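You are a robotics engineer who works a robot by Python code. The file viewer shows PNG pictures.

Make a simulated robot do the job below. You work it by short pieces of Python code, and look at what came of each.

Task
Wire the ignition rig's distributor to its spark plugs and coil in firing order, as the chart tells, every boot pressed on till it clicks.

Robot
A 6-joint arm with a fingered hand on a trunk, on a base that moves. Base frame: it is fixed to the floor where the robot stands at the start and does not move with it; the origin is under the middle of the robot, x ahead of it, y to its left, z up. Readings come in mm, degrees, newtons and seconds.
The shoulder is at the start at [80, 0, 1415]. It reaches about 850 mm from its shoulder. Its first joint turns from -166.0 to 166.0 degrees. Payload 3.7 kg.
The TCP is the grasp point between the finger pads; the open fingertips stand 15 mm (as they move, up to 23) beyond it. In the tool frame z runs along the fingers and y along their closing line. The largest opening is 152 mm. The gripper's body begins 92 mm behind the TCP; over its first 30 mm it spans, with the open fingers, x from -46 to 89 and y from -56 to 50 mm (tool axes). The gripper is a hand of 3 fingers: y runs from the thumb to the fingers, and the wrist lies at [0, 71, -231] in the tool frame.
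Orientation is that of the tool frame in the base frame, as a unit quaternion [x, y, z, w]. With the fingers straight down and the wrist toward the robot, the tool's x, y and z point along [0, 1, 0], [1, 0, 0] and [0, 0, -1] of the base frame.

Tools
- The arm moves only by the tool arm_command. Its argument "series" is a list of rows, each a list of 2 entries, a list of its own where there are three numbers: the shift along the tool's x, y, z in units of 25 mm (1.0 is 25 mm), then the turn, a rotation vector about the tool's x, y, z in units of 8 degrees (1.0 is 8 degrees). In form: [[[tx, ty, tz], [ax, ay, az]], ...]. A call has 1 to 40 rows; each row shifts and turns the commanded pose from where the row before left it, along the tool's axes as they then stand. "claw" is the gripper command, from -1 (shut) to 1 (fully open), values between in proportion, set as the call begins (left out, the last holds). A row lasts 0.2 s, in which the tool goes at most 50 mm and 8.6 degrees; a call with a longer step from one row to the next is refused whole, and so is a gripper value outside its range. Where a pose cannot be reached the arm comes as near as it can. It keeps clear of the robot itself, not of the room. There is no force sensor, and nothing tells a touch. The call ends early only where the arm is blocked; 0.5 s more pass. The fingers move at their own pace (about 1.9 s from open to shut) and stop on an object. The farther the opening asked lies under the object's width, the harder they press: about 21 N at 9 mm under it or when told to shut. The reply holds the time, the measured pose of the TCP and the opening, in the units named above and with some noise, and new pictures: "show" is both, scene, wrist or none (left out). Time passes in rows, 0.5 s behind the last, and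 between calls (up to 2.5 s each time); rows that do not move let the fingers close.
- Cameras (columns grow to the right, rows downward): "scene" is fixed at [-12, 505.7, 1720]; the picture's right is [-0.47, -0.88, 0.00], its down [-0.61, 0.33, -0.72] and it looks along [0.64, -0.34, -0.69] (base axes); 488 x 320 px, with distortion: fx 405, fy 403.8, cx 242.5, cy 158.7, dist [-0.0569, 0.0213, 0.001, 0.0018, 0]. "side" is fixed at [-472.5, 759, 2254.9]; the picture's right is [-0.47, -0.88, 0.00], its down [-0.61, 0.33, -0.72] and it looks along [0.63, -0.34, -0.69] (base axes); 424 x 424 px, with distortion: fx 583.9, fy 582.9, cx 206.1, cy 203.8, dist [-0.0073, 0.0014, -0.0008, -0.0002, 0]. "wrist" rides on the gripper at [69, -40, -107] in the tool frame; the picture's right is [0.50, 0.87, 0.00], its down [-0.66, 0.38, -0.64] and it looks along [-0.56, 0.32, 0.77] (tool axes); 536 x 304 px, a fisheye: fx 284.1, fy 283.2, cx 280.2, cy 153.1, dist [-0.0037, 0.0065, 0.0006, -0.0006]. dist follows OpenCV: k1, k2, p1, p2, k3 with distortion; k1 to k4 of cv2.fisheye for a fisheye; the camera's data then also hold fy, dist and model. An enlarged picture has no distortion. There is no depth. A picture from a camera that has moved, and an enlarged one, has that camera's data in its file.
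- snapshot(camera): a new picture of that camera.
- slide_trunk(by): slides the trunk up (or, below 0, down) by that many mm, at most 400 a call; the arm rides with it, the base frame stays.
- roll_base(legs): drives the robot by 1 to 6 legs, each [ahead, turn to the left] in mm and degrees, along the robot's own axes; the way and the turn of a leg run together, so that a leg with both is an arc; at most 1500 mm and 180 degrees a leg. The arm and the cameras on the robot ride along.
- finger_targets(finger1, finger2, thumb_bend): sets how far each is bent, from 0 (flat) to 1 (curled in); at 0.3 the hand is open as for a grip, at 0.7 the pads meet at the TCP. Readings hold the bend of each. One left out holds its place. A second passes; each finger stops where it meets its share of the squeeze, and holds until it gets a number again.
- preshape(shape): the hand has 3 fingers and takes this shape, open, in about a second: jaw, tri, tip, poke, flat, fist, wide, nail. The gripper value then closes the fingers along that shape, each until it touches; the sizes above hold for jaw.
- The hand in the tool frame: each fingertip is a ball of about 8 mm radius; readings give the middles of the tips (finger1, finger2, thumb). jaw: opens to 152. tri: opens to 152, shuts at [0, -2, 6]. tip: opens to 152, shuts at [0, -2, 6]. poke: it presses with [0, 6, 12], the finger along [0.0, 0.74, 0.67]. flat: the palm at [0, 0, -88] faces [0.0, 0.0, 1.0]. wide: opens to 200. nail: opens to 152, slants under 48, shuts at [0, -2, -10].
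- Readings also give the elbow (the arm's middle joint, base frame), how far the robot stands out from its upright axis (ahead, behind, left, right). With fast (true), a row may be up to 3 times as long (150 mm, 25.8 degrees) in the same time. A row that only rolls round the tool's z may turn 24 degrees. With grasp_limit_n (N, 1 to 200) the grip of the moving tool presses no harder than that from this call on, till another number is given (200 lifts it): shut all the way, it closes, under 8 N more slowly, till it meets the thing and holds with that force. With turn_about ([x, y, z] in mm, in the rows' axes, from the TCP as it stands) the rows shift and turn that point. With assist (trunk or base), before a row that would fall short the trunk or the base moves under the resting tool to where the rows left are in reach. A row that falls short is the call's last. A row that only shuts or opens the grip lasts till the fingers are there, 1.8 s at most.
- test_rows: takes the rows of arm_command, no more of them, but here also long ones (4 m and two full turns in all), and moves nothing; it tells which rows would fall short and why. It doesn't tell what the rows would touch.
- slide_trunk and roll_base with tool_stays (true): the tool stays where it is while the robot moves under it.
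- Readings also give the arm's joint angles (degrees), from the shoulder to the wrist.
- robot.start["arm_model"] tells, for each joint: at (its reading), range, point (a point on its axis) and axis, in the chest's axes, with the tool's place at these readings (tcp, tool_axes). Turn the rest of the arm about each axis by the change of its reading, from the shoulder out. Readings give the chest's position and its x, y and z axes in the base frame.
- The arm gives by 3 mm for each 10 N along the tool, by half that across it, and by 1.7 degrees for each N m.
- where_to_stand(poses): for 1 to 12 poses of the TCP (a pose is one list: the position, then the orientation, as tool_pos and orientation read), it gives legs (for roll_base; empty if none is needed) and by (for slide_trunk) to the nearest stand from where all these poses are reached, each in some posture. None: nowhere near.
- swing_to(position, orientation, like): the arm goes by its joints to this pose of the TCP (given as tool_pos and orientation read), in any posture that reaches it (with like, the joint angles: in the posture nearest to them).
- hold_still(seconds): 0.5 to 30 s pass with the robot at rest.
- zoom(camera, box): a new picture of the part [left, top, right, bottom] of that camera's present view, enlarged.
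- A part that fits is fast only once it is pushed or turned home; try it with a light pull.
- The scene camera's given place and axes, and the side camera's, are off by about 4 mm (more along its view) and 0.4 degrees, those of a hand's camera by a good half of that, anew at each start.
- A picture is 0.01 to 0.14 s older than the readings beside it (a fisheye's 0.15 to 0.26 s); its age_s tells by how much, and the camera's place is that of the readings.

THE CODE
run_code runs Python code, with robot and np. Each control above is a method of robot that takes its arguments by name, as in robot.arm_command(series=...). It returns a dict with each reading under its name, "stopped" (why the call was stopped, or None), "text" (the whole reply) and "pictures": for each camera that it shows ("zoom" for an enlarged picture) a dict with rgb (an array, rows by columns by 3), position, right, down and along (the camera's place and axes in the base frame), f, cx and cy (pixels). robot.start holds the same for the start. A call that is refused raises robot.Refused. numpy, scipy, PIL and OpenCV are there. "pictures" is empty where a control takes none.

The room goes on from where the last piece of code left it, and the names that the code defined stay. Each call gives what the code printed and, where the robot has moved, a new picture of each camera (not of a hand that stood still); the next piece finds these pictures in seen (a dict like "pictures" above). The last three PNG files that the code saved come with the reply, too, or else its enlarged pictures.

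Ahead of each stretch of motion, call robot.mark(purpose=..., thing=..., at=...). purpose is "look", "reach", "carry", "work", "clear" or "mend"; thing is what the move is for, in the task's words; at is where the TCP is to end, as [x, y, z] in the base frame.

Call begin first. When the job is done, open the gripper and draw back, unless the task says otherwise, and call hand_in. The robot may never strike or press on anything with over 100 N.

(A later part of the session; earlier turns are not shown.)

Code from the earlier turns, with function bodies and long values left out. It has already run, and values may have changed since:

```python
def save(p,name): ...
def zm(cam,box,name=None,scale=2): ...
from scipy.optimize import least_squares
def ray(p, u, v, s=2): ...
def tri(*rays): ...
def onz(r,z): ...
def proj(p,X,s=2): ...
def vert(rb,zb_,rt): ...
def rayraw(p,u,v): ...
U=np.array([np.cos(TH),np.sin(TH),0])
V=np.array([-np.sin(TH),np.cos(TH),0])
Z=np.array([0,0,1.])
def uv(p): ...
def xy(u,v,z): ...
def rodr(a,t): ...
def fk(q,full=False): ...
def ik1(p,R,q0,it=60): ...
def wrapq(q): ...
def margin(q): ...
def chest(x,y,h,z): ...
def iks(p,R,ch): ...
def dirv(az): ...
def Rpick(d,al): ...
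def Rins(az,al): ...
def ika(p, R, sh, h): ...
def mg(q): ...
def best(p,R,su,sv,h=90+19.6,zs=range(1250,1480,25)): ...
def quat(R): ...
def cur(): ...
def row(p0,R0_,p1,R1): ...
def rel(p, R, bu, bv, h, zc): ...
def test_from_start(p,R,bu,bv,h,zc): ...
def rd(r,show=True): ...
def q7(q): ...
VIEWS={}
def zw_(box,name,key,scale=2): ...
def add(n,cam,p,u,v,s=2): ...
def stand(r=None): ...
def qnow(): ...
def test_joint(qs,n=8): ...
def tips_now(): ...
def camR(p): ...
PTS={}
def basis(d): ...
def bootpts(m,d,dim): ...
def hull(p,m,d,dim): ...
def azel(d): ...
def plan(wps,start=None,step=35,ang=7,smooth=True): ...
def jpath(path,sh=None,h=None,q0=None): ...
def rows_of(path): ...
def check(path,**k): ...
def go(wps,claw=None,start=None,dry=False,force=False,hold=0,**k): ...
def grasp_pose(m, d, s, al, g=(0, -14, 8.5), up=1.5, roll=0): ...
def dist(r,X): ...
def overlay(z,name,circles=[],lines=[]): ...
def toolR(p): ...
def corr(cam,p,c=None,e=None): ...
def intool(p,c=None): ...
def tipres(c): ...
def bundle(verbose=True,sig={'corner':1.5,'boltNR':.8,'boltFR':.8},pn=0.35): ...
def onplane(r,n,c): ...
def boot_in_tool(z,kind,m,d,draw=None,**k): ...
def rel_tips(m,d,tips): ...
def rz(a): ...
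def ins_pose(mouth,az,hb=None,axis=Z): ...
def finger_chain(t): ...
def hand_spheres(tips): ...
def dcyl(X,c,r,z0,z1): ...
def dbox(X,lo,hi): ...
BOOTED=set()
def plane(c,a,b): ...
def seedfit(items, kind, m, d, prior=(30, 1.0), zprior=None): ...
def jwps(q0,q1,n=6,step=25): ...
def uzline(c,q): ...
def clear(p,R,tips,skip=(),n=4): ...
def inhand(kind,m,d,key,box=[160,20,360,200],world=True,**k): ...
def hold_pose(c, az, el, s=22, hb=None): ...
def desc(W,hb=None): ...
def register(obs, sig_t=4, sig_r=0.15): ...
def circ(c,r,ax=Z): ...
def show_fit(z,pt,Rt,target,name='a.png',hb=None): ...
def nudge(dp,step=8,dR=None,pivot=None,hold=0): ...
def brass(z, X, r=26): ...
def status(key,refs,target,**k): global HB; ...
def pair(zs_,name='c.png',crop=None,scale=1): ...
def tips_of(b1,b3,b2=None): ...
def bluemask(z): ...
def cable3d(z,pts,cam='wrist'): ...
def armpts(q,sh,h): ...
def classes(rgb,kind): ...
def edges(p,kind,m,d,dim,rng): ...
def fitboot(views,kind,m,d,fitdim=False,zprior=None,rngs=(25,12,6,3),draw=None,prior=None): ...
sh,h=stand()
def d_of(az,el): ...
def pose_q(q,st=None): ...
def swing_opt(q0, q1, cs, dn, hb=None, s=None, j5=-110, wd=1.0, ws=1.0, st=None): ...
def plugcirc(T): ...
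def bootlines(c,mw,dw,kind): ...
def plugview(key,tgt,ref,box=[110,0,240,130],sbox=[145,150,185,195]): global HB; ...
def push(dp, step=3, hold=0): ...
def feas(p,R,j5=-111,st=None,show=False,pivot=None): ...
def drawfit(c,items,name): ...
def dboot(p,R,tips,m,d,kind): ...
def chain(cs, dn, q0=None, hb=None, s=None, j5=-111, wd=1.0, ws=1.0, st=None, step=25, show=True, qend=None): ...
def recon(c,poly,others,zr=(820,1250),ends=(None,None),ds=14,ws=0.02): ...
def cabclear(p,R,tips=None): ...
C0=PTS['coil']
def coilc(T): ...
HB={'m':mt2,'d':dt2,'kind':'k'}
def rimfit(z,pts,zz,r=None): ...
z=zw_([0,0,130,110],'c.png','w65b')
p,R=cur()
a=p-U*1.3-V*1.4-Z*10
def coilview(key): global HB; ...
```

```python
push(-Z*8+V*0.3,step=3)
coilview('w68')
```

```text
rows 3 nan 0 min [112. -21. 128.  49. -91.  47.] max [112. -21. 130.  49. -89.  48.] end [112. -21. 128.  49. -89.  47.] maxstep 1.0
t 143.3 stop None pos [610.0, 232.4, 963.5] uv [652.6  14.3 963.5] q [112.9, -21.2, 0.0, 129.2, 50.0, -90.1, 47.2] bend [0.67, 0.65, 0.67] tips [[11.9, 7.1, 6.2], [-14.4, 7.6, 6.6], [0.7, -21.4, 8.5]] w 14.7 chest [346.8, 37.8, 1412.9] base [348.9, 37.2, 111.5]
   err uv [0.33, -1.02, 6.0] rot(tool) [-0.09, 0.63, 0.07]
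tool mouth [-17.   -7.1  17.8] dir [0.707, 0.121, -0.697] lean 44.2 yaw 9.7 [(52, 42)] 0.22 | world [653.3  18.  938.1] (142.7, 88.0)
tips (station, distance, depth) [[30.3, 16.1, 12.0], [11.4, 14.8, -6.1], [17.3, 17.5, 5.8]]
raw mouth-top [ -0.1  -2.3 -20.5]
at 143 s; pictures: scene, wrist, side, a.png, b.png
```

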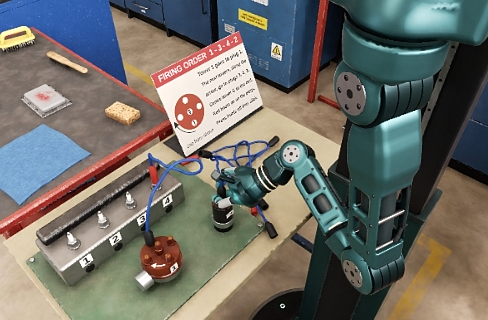

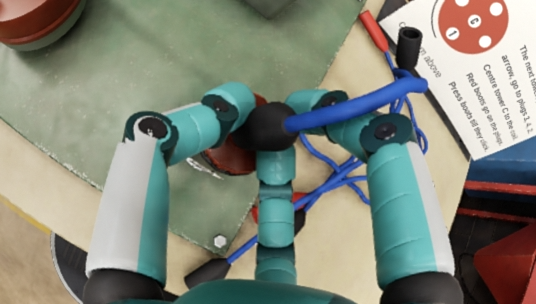

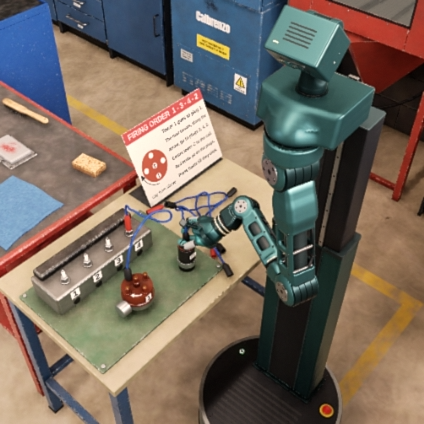

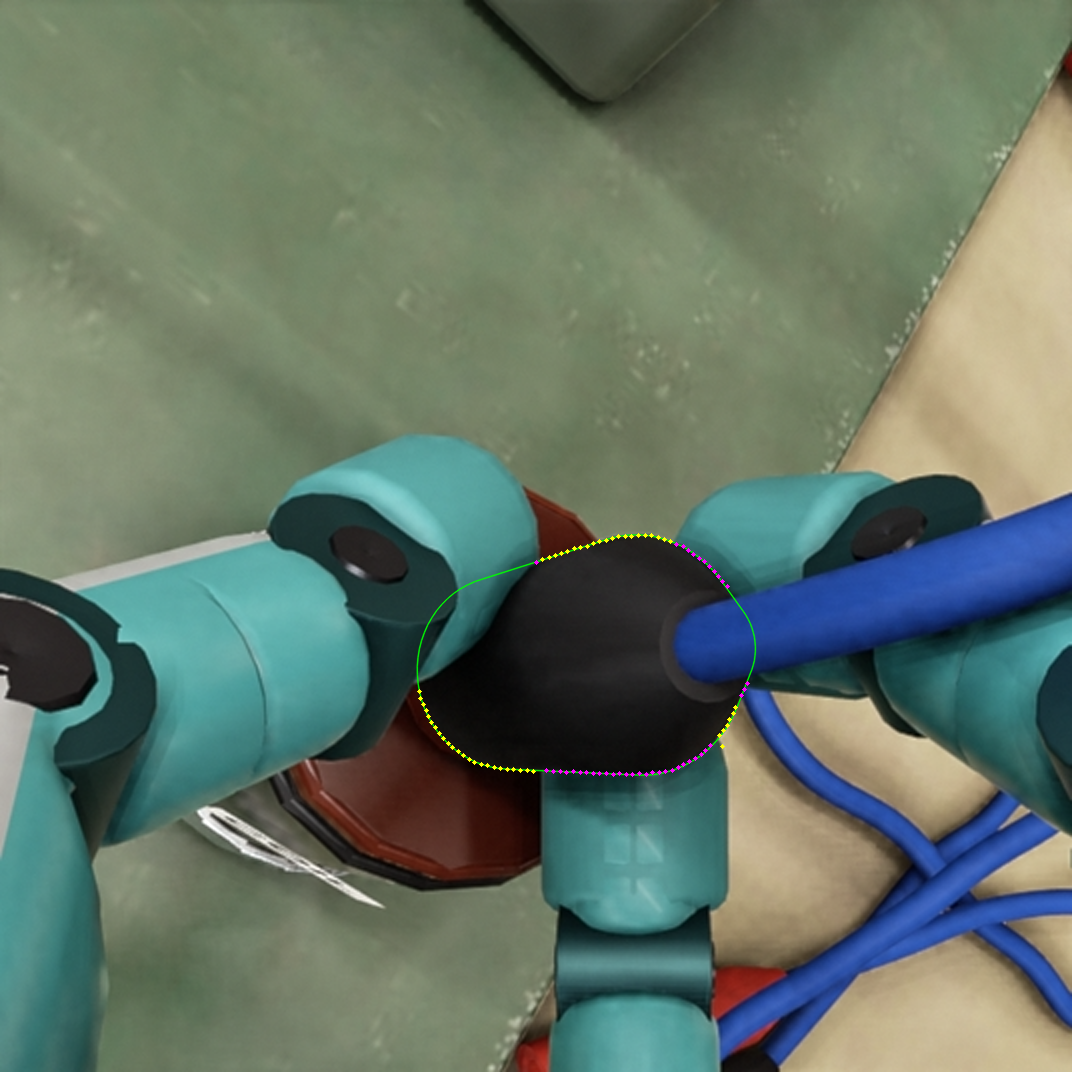

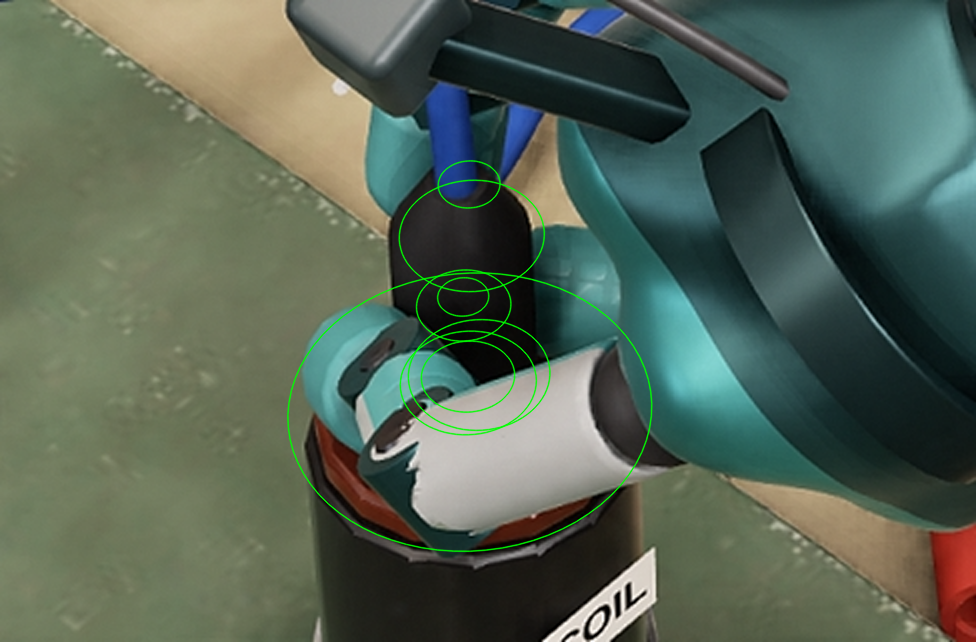

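```python
push(-Z*3.5,step=2)
coilview('w69')
```

```text
rows 2 nan 0 min [112. -21. 128.  49. -89.  47.] max [112. -21. 128.  49. -89.  47.] end [112. -21. 128.  49. -89.  47.] maxstep 0.0
t 144.0 stop None pos [610.9, 232.3, 962.0] uv [653.4  13.9 962. ] q [112.9, -21.2, 0.0, 128.7, 50.1, -89.7, 46.7] bend [0.67, 0.66, 0.67] tips [[11.9, 7.1, 6.2], [-14.4, 7.6, 6.6], [0.7, -21.4, 8.5]] w 14.9 chest [346.8, 38.4, 1414.5] base [348.9, 37.2, 111.5]
   err uv [1.15, -1.41, 8.0] rot(tool) [-0.04, 0.86, 0.1]
tool mouth [-17.1  -7.2  17.3] dir [0.72, 0.131, -0.681] lean 43.0 yaw 10.3 [(51, 43)] 0.2 | world [653.8  17.7 936.9] (128.5, 89.1)
tips (station, distance, depth) [[30.3, 15.8, 11.8], [11.2, 14.7, -5.9], [17.0, 17.5, 5.8]]
raw mouth-top [  0.4  -2.6 -21.7]
at 144 s; pictures: scene, wrist, side, a.png, b.png
```

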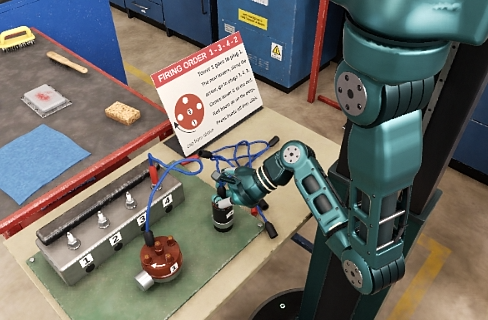

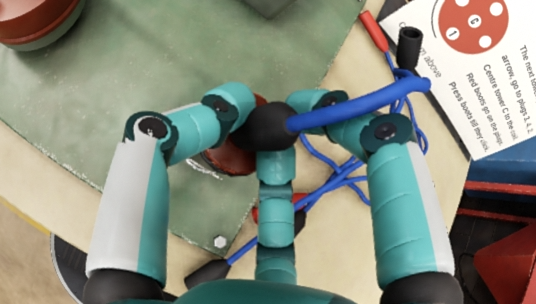

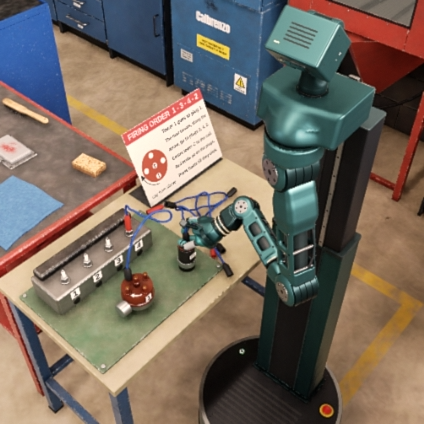

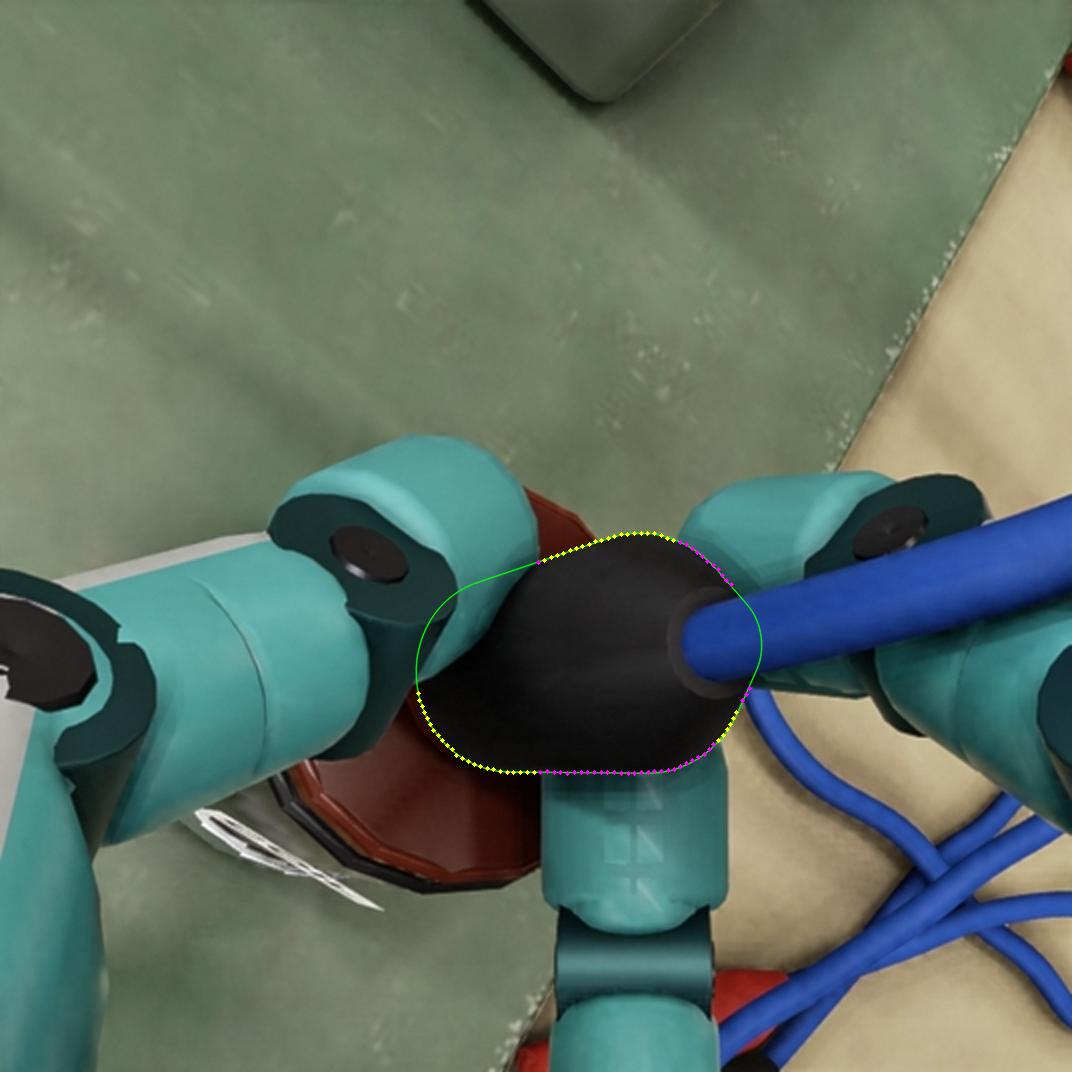

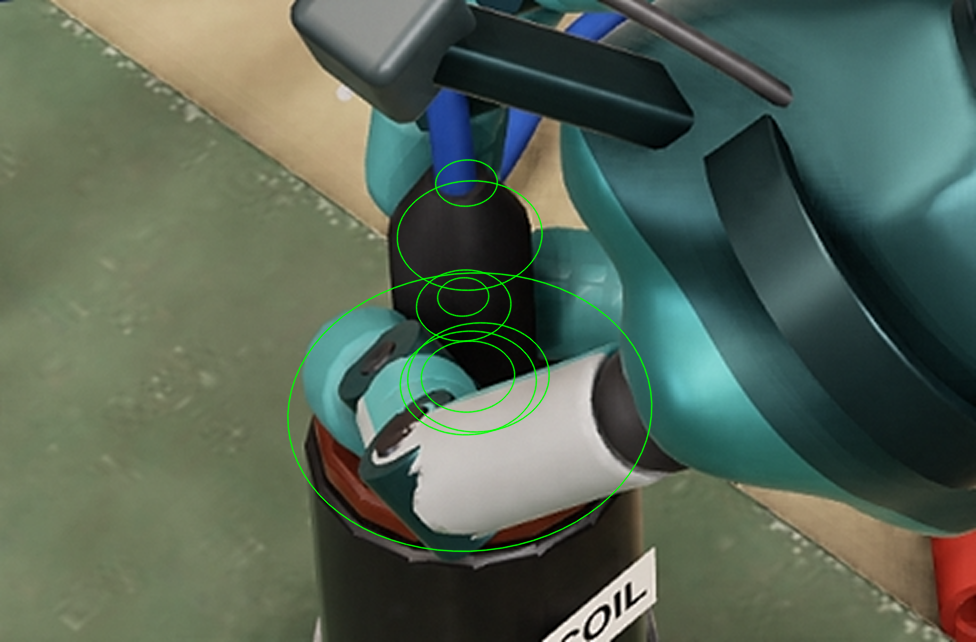

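```python
push(Z*12.5-V*0.8,step=5)
coilview('w70')
zs1=zm('scene',[240,195,300,250],'c.png')
```

```text
rows 3 nan 0 min [112. -21. 127.  49. -91.  46.] max [112. -21. 130.  50. -89.  48.] end [112. -21. 130.  50. -91.  48.] maxstep 1.0
t 145.1 stop None pos [610.5, 232.2, 964.3] uv [653.   14.  964.3] q [112.8, -20.7, 0.0, 129.7, 49.6, -91.3, 48.7] bend [0.67, 0.65, 0.67] tips [[11.7, 7.0, 7.0], [-14.8, 8.1, 8.1], [0.7, -21.4, 8.5]] w 15.0 chest [347.3, 40.5, 1413.3] base [348.9, 37.2, 111.5]
   err uv [0.74, -0.57, -2.2] rot(tool) [0.14, -0.36, 0.22]
tool mouth [-17.9  -7.5  18.3] dir [0.703, 0.129, -0.699] lean 44.4 yaw 10.4 [(53, 41)] 0.22 | world [653.1  17.8 937.9] (140.2, 89.0)
tips (station, distance, depth) [[30.6, 16.7, 12.8], [11.3, 15.1, -5.1], [18.1, 17.5, 6.1]]
raw mouth-top [ -0.4  -2.5 -20.7]
at 145 s; pictures: scene, wrist, side, a.png, b.png, c.png
```

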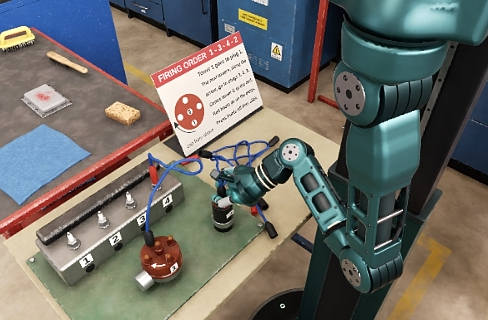

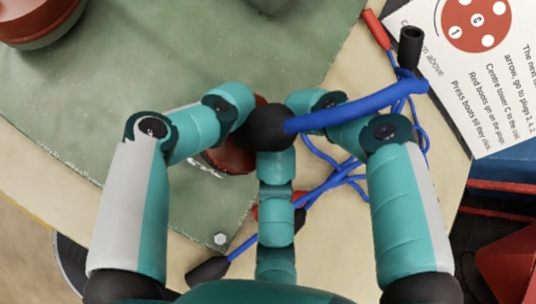

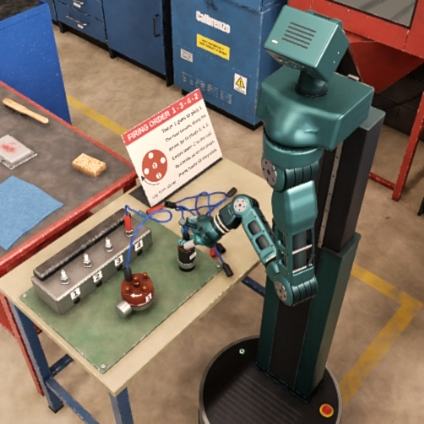

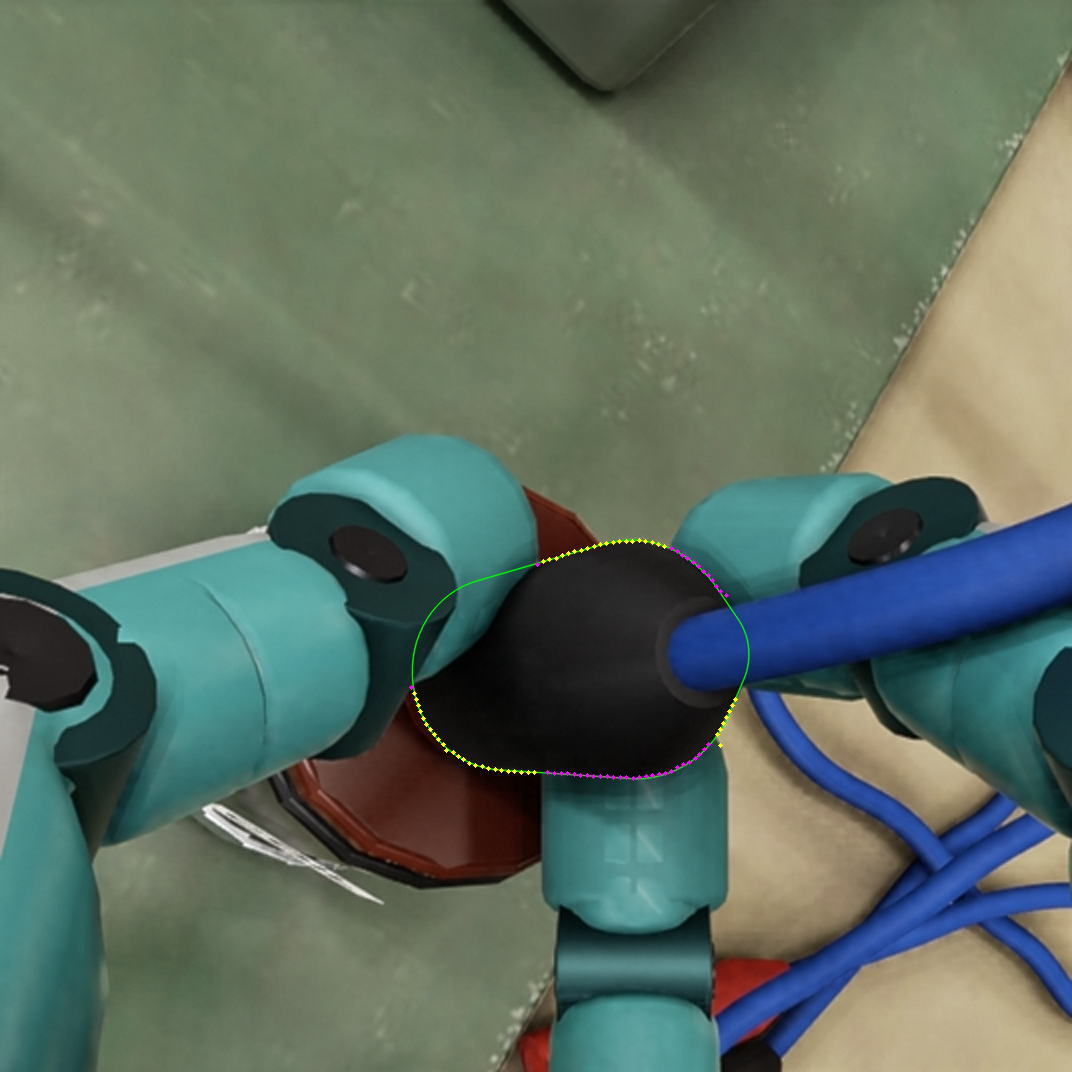

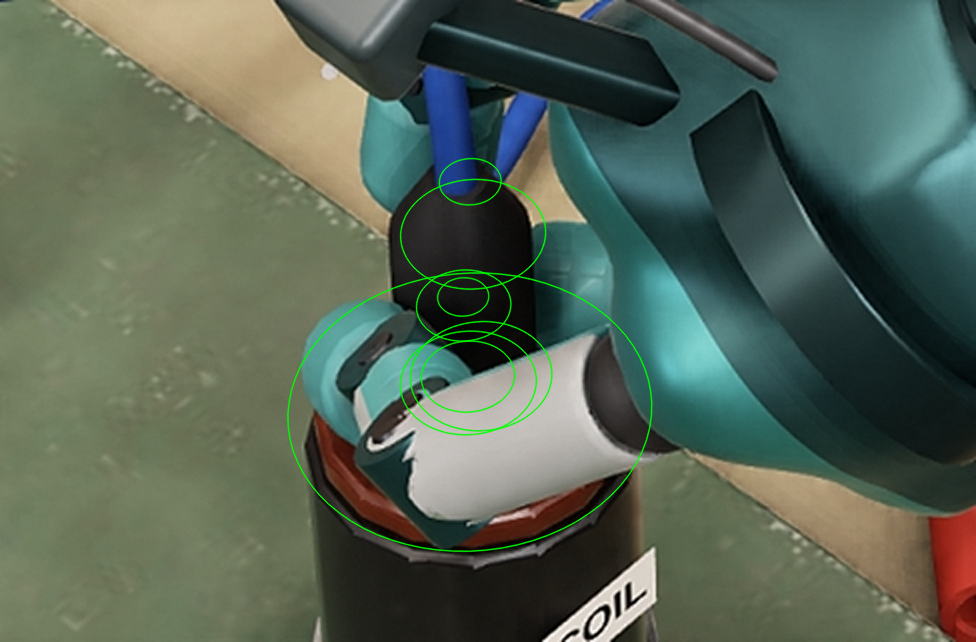

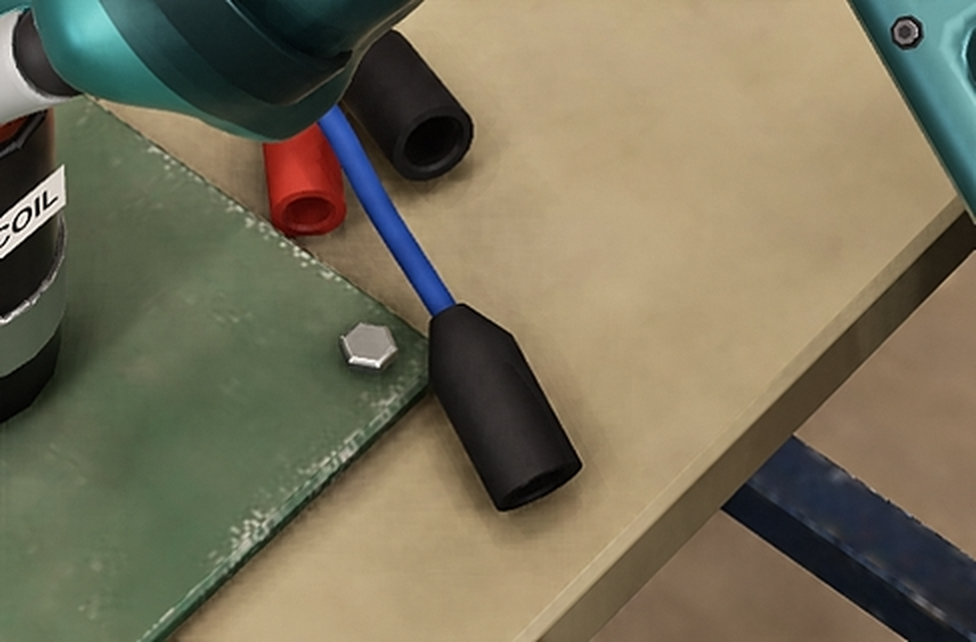

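```python
BOOTED.add('coil')
zs2=zm('side',[205,250,245,290],None); z=zw_([170,235,245,300],None,'w71')
c1=corr('scene',zs1); m0=onz(ray(c1,540,485),830)
m,d,e=seedfit([(c1,[(430,375),(497,508),(582,465),(514,338),(432,320)],(447,312),None)],'k',m0,d_of(-25,20))
print(uv(m),azel(d),e)
m,d,info=fitboot([corr('wrist',z),c1,corr('side',zs2)],'k',m,d,rngs=(30,15,8,4),draw=['a.png','b.png','c.png'])
print(uv(m),azel(d),info); B2=(m,d)
for dv in (0,-60,-120):
  for al in (30,36):
    p_,R_=grasp_pose(m,d,22,al,(0,-15.5,8.5),0); q=ika(p_,R_,sh+V*dv,h); q2=ika(p_+Z*40,R_,sh+V*dv,h); print(dv,al,uv(p_).round(),q[0].round() if q else None,q2[0].round() if q2 else None,clear(p_,R_,tips_of(.686,.535)))
```

```text
[532.2 -53.5 810.2] (-15.9, 28.7) 0.23
[522.6 -38.5 837.2] (-22.9, 10.3) {'n': [(38, 6), (124, 6), (102, 6)], 'med': 0.7, 'dim': array([11.2, 34.3, 46.5,  4.8])}
0 30 [539. -62. 849.] [ 125.   -1.   98.   41. -116.  100.] [ 125.   -1.  106.   44. -123.  106.] {'board': 12.6, 'table': 13.0, 'can': 38.2, 'coil': 55.9}
0 36 [540. -63. 849.] [ 124.    3.   91.   41. -118.  103.] [ 124.    3.  100.   45. -125.  109.] {'table': 11.9, 'board': 12.4, 'can': 36.4, 'coil': 54.1}
-60 30 [539. -62. 849.] [ 114.   -6.  102.   43. -109.  109.] [ 114.   -6.  111.   46. -115.  115.] {'board': 12.6, 'table': 13.0, 'can': 38.2, 'coil': 55.9}
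-60 36 [540. -63. 849.] [ 114.   -2.   96.   44. -112.  111.] [ 114.   -2.  105.   47. -118.  118.] {'table': 11.9, 'board': 12.4, 'can': 36.4, 'coil': 54.1}
-120 30 [539. -62. 849.] [ 101.   -9.  105.   44. -100.  118.] [ 101.   -8.  113.   46. -106.  124.] {'board': 12.6, 'table': 13.0, 'can': 38.2, 'coil': 55.9}
-120 36 [540. -63. 849.] [ 102.   -5.   99.   46. -104.  120.] [ 102.   -5.  108.   48. -109.  127.] {'table': 11.9, 'board': 12.4, 'can': 36.4, 'coil': 54.1}
at 145 s; pictures: a.png, b.png, c.png
```

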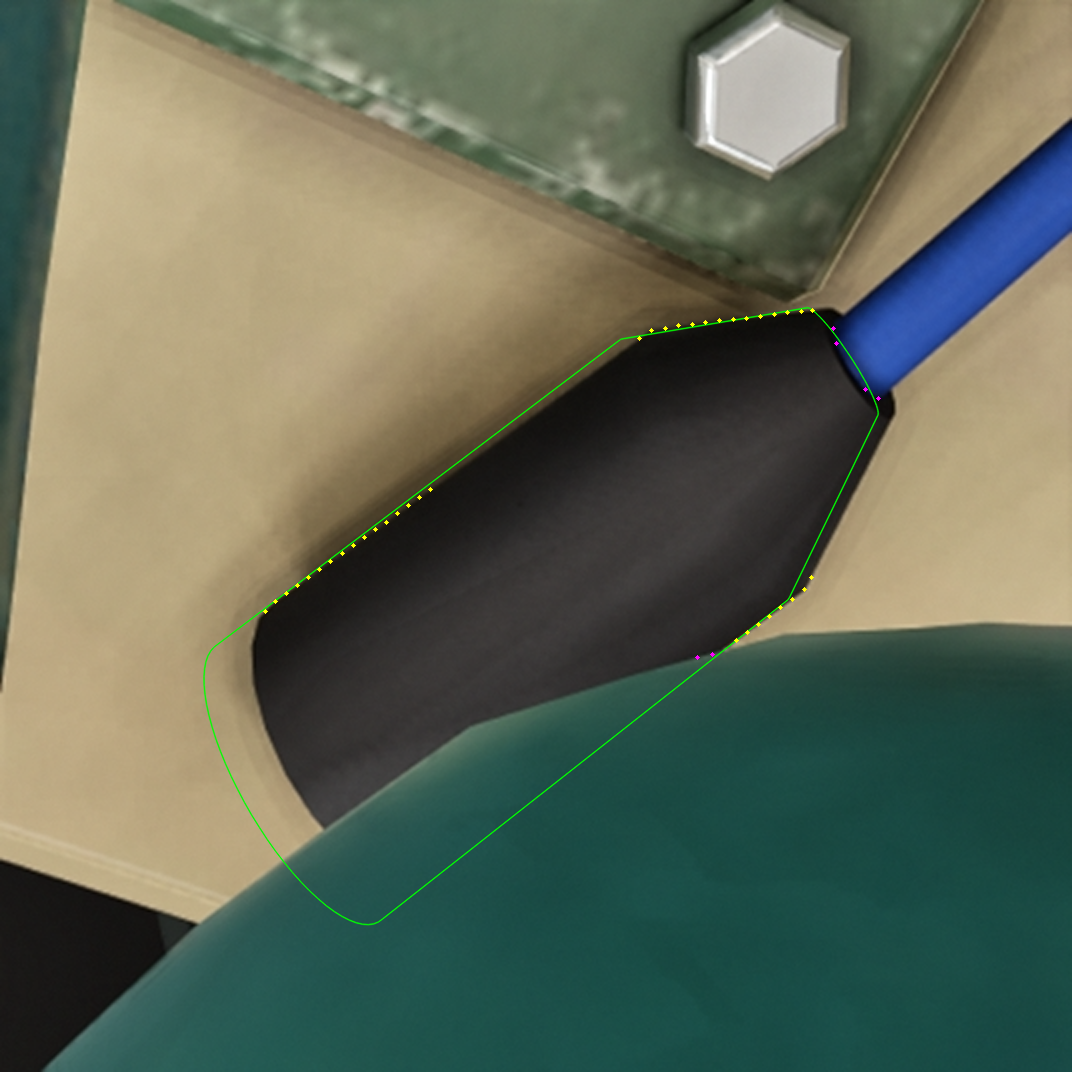

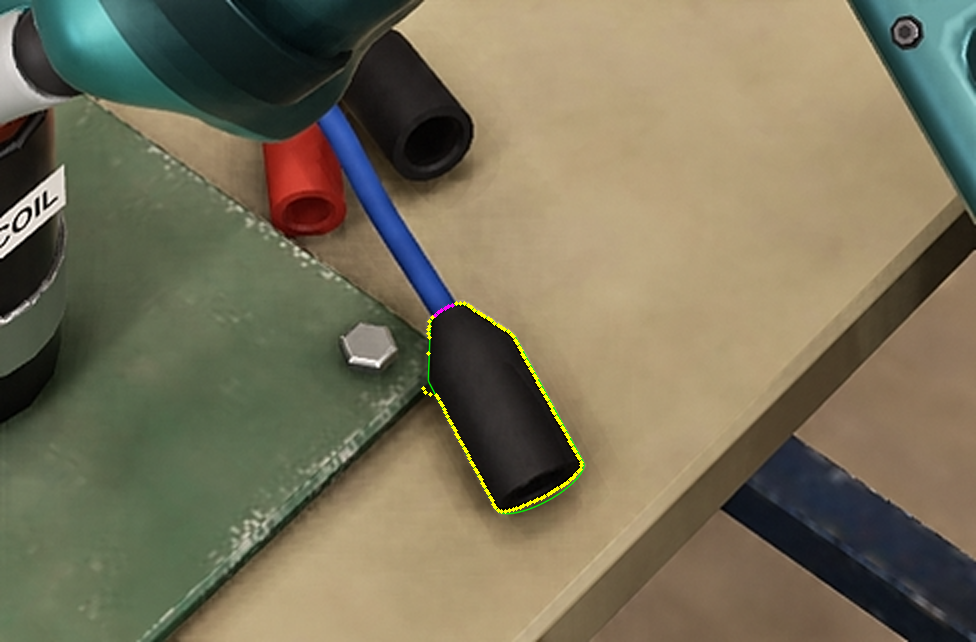

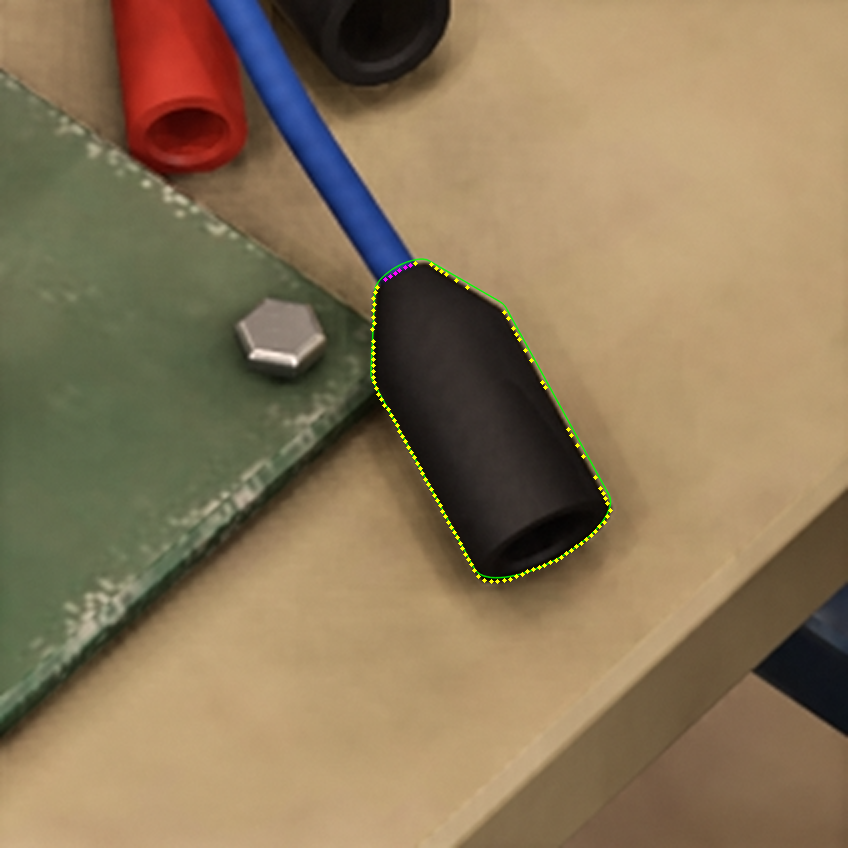

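```python
B2=(xy(526,-43,831),d_of(-21,16))
st2=(sh-V*100,h)
hb={'m':np.array([-18.5,-8.7,21.]),'d':np.array([0.83,0,-0.56])/np.hypot(.83,.56),'kind':'k'}
for az in (-20,-10,0,10):
    pi_,Ri=ins_pose(PTS['TC']-Z*21,az,hb); q=ika(pi_,Ri,*st2); print(az,q[0].round(),clear(pi_,Ri,tips_of(.675,.62),skip=('TC',)),cabclear(pi_,Ri))
p,R=cur(); tp=tips_of(.62,.535)
p1=p-R[:,2]*22+Z*8; a=feas(xy(600,20,1010),R,show=True)
W=[(p1,R,12),(*a,22)]
path=go(W,dry=True); print([(list(clear(a,b,tp,n=1).items())[0],cabclear(a,b)) for a,b in path])
pg,Rg=grasp_pose(*B2,22,32,(0,-15.5,8.5),0); pp,Rp=feas(pg+Z*40,Rg,st=st2,show=True)
q0=ika(*W[-1][:2],sh,h)[0]; q1=ika(pp,Rp,*st2)[0]
for t in np.linspace(0,1,6):
    x,y=pose_q(q0+(q1-q0)*t,st2); print(uv(x).round(),azel(y[:,2]),clear(x,y,tp,n=2),uv(x+y@np.array([76,-44,-115.])).round())
```

```text
-20 [ 22.   6.  93. -51. -56. 171.] {'T1': -3.8, 'T3': 11.6, 'T2': 12.2, 'T4': 15.2} {'e': 22}
-10 [ 25.  -0. 100. -41. -47. 159.] {'T1': 1.6, 'T2': 9.2, 'T3': 11.6, 'cap': 16.2} {'e': 23}
0 [ 30.  -5. 105. -24. -39. 140.] {'T2': 5.8, 'T1': 7.1, 'T3': 12.1, 'T4': 15.5} {'e': 20}
10 [ 37.  -8. 108.   0. -36. 113.] {'T2': 2.7, 'T1': 12.5, 'T4': 12.9, 'T3': 13.2} {'e': 17}
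feas [ 123.  -28.  143.   55. -102.   48.] turned 1.9 z (4.1, -42.6)
rows 5 nan 0 min [ 113.  -28.  129.   50. -102.   47.] max [123. -21. 143.  55. -92.  50.] end [ 123.  -28.  143.   55. -102.   47.] maxstep 4.0
[(('coil', 2.9), {'e': 31}), (('coil', 2.1), {'e': 39}), (('coil', 7.4), {'e': 48}), (('coil', 16.0), {'e': 62}), (('coil', 26.7), {'e': 70}), (('coil', 41.0), {'e': 73})]
feas [ 105.   -9.  114.   44. -108.  117.] turned 0.0 z (159.0, -74.0)
[ 600.  -80. 1010.] (4.1, -42.6) {'coil': 66.7, 'can': 79.3} [ 557.  -27. 1137.]
[592. -82. 969.] (5.9, -55.0) {'can': 58.3, 'coil': 67.3} [ 584.  -38. 1106.]
[581. -81. 935.] (10.3, -67.4) {'can': 54.3, 'coil': 71.8} [ 608.  -47. 1073.]
[568. -78. 910.] (25.3, -79.3) {'can': 57.4, 'coil': 71.8} [ 629.  -54. 1039.]
[555. -73. 893.] (118.6, -84.2) {'can': 50.1, 'coil': 55.4} [ 645.  -59. 1005.]
[542. -66. 885.] (158.9, -74.0) {'can': 42.2, 'board': 46.3} [656. -62. 975.]
at 145 s; pictures: scene, wrist, side
```

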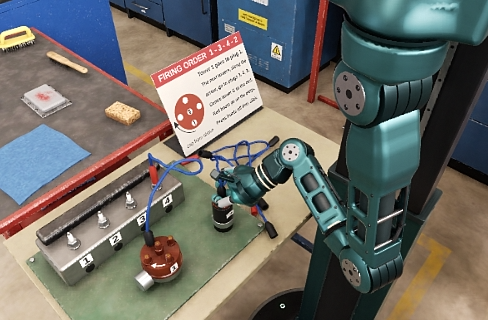

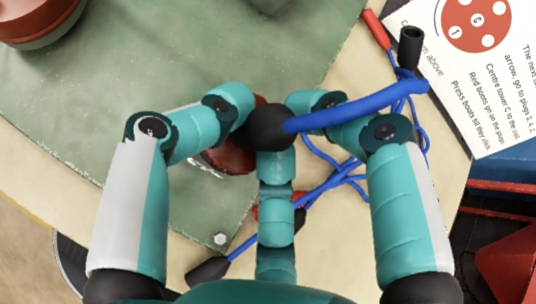

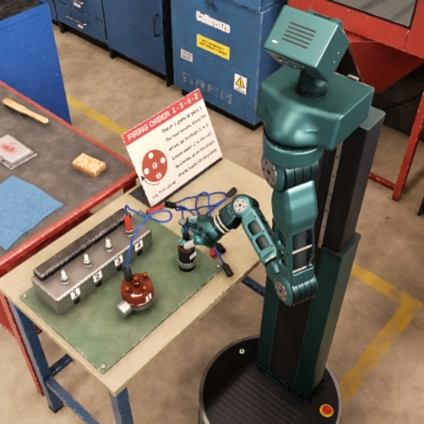

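```python
robot.mark(purpose='clear',thing='black boot on the coil',at=W[-1][0].round().tolist())
rd(robot.finger_targets(finger1=0.61,finger2=0.61,thumb_bend=0.53))
go(W)
robot.mark(purpose='reach',thing='coil lead, second black boot',at=pg.round().tolist())
rd(robot.roll_base(legs=[[-100,0]])); sh,h=stand(); print(uv(sh),h)
zm('scene',[170,105,310,250],'b.png'); zm('side',[135,160,255,290],'c.png'); zw_([0,0,536,304],'a.png','w72');
```

```text
t 146.2 stop None pos [608.7, 232.6, 966.5] uv [651.5  14.9 966.5] q [112.8, -20.9, 0.0, 130.0, 49.7, -91.1, 48.4] bend [0.61, 0.61, 0.53] tips [[20.8, 11.7, 7.0], [-21.8, 12.8, 5.6], [0.2, -41.5, 6.1]] w 42.2 chest [346.8, 40.2, 1413.5] base [348.9, 37.2, 111.5]
rows 5 nan 0 min [ 113.  -28.  130.   50. -102.   47.] max [123. -21. 143.  55. -91.  50.] end [ 123.  -28.  143.   55. -102.   47.] maxstep 3.0
t 147.7 stop None pos [558.3, 221.0, 1009.9] uv [ 600.1   20.9 1009.9] q [122.2, -27.9, 0.0, 143.0, 55.1, -102.0, 48.1] bend [0.61, 0.61, 0.53] tips [[21.3, 12.8, 6.8], [-21.8, 12.8, 5.6], [0.2, -41.5, 6.1]] w 42.9 chest [347.2, 39.3, 1412.4] base [348.9, 37.2, 111.5]
   err uv [0.09, 0.91, -0.1] rot(tool) [0.29, -0.13, 0.03]
t 149.3 stop None pos [597.3, 121.0, 1010.1] uv [ 603.3  -86.4 1010.1] q [122.5, -27.9, 0.0, 142.9, 55.3, -102.0, 47.7] bend [0.61, 0.61, 0.53] tips [[21.3, 12.8, 6.8], [-21.8, 12.8, 5.6], [0.2, -41.5, 6.1]] w 42.9 chest [387.1, -60.6, 1413.5] base [383.8, -56.5, 111.6]
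[ 341.5 -107.  1413.7] 111.6343761759223
at 149 s; pictures: scene, wrist, side, b.png, c.png, a.png
```

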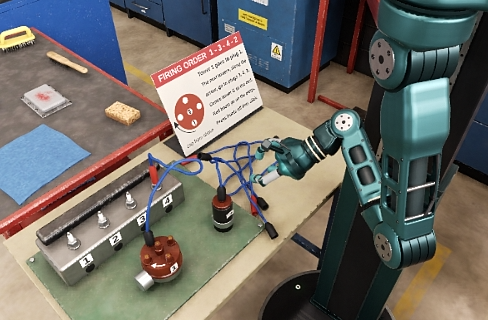

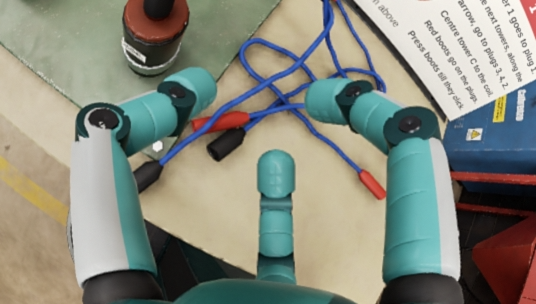

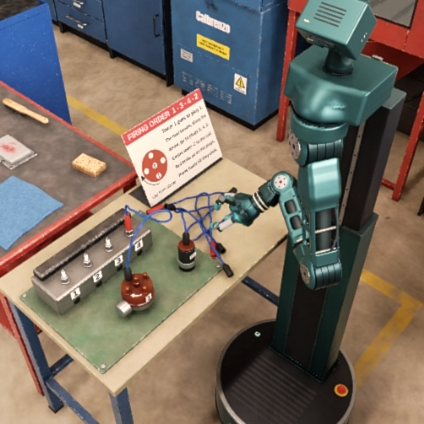

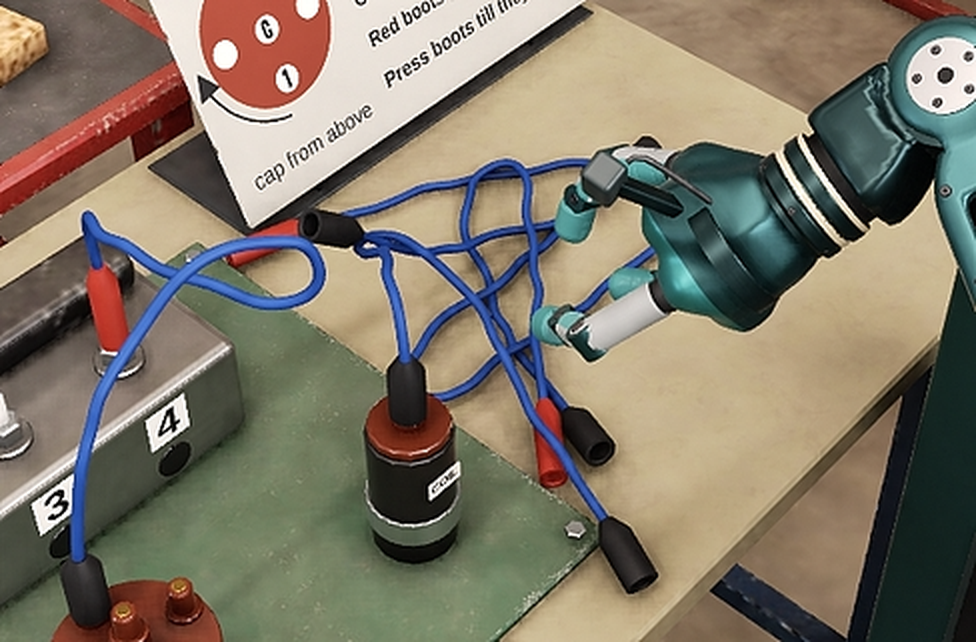

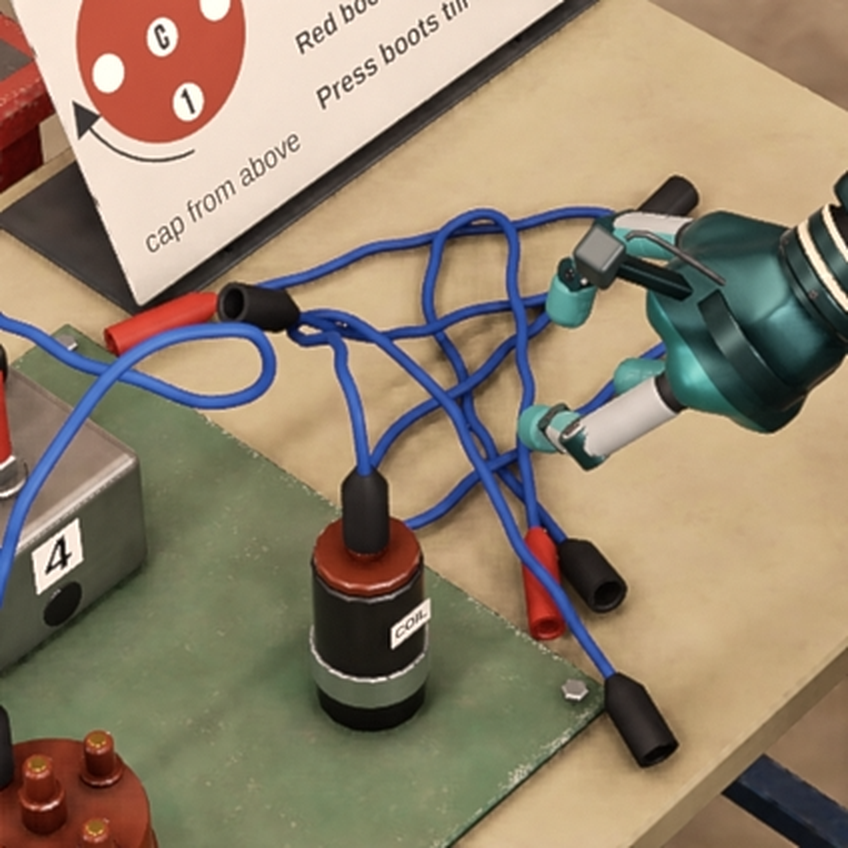

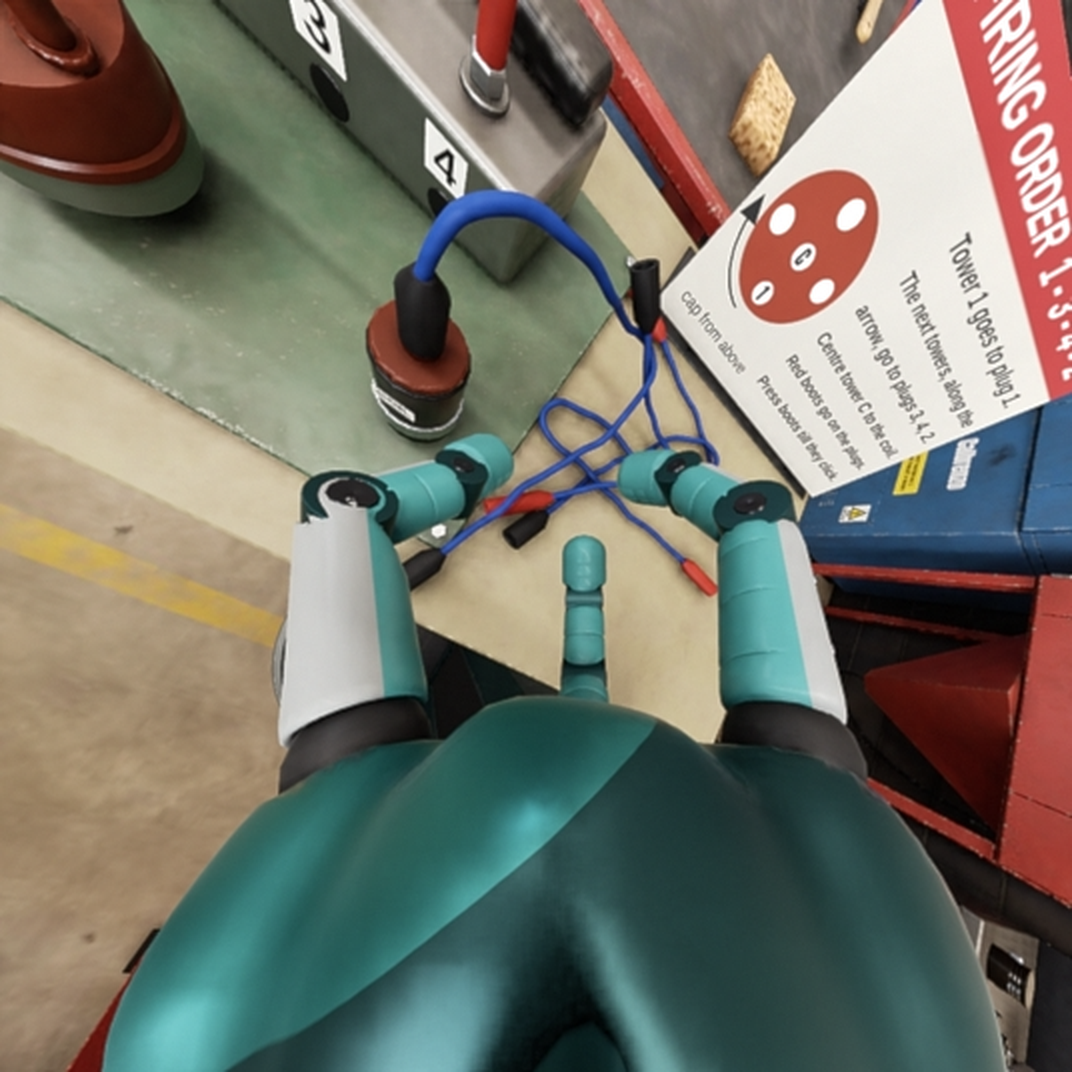

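```python
zB=zm('scene',[190,145,280,240],'a.png'); zB2=zm('side',[155,195,240,280],'b.png'); zw_([200,0,400,150],'c.png','w73'); zw_([270,0,380,60],None,'w73b');
```

```text
at 149 s; pictures: a.png, b.png, c.png
```

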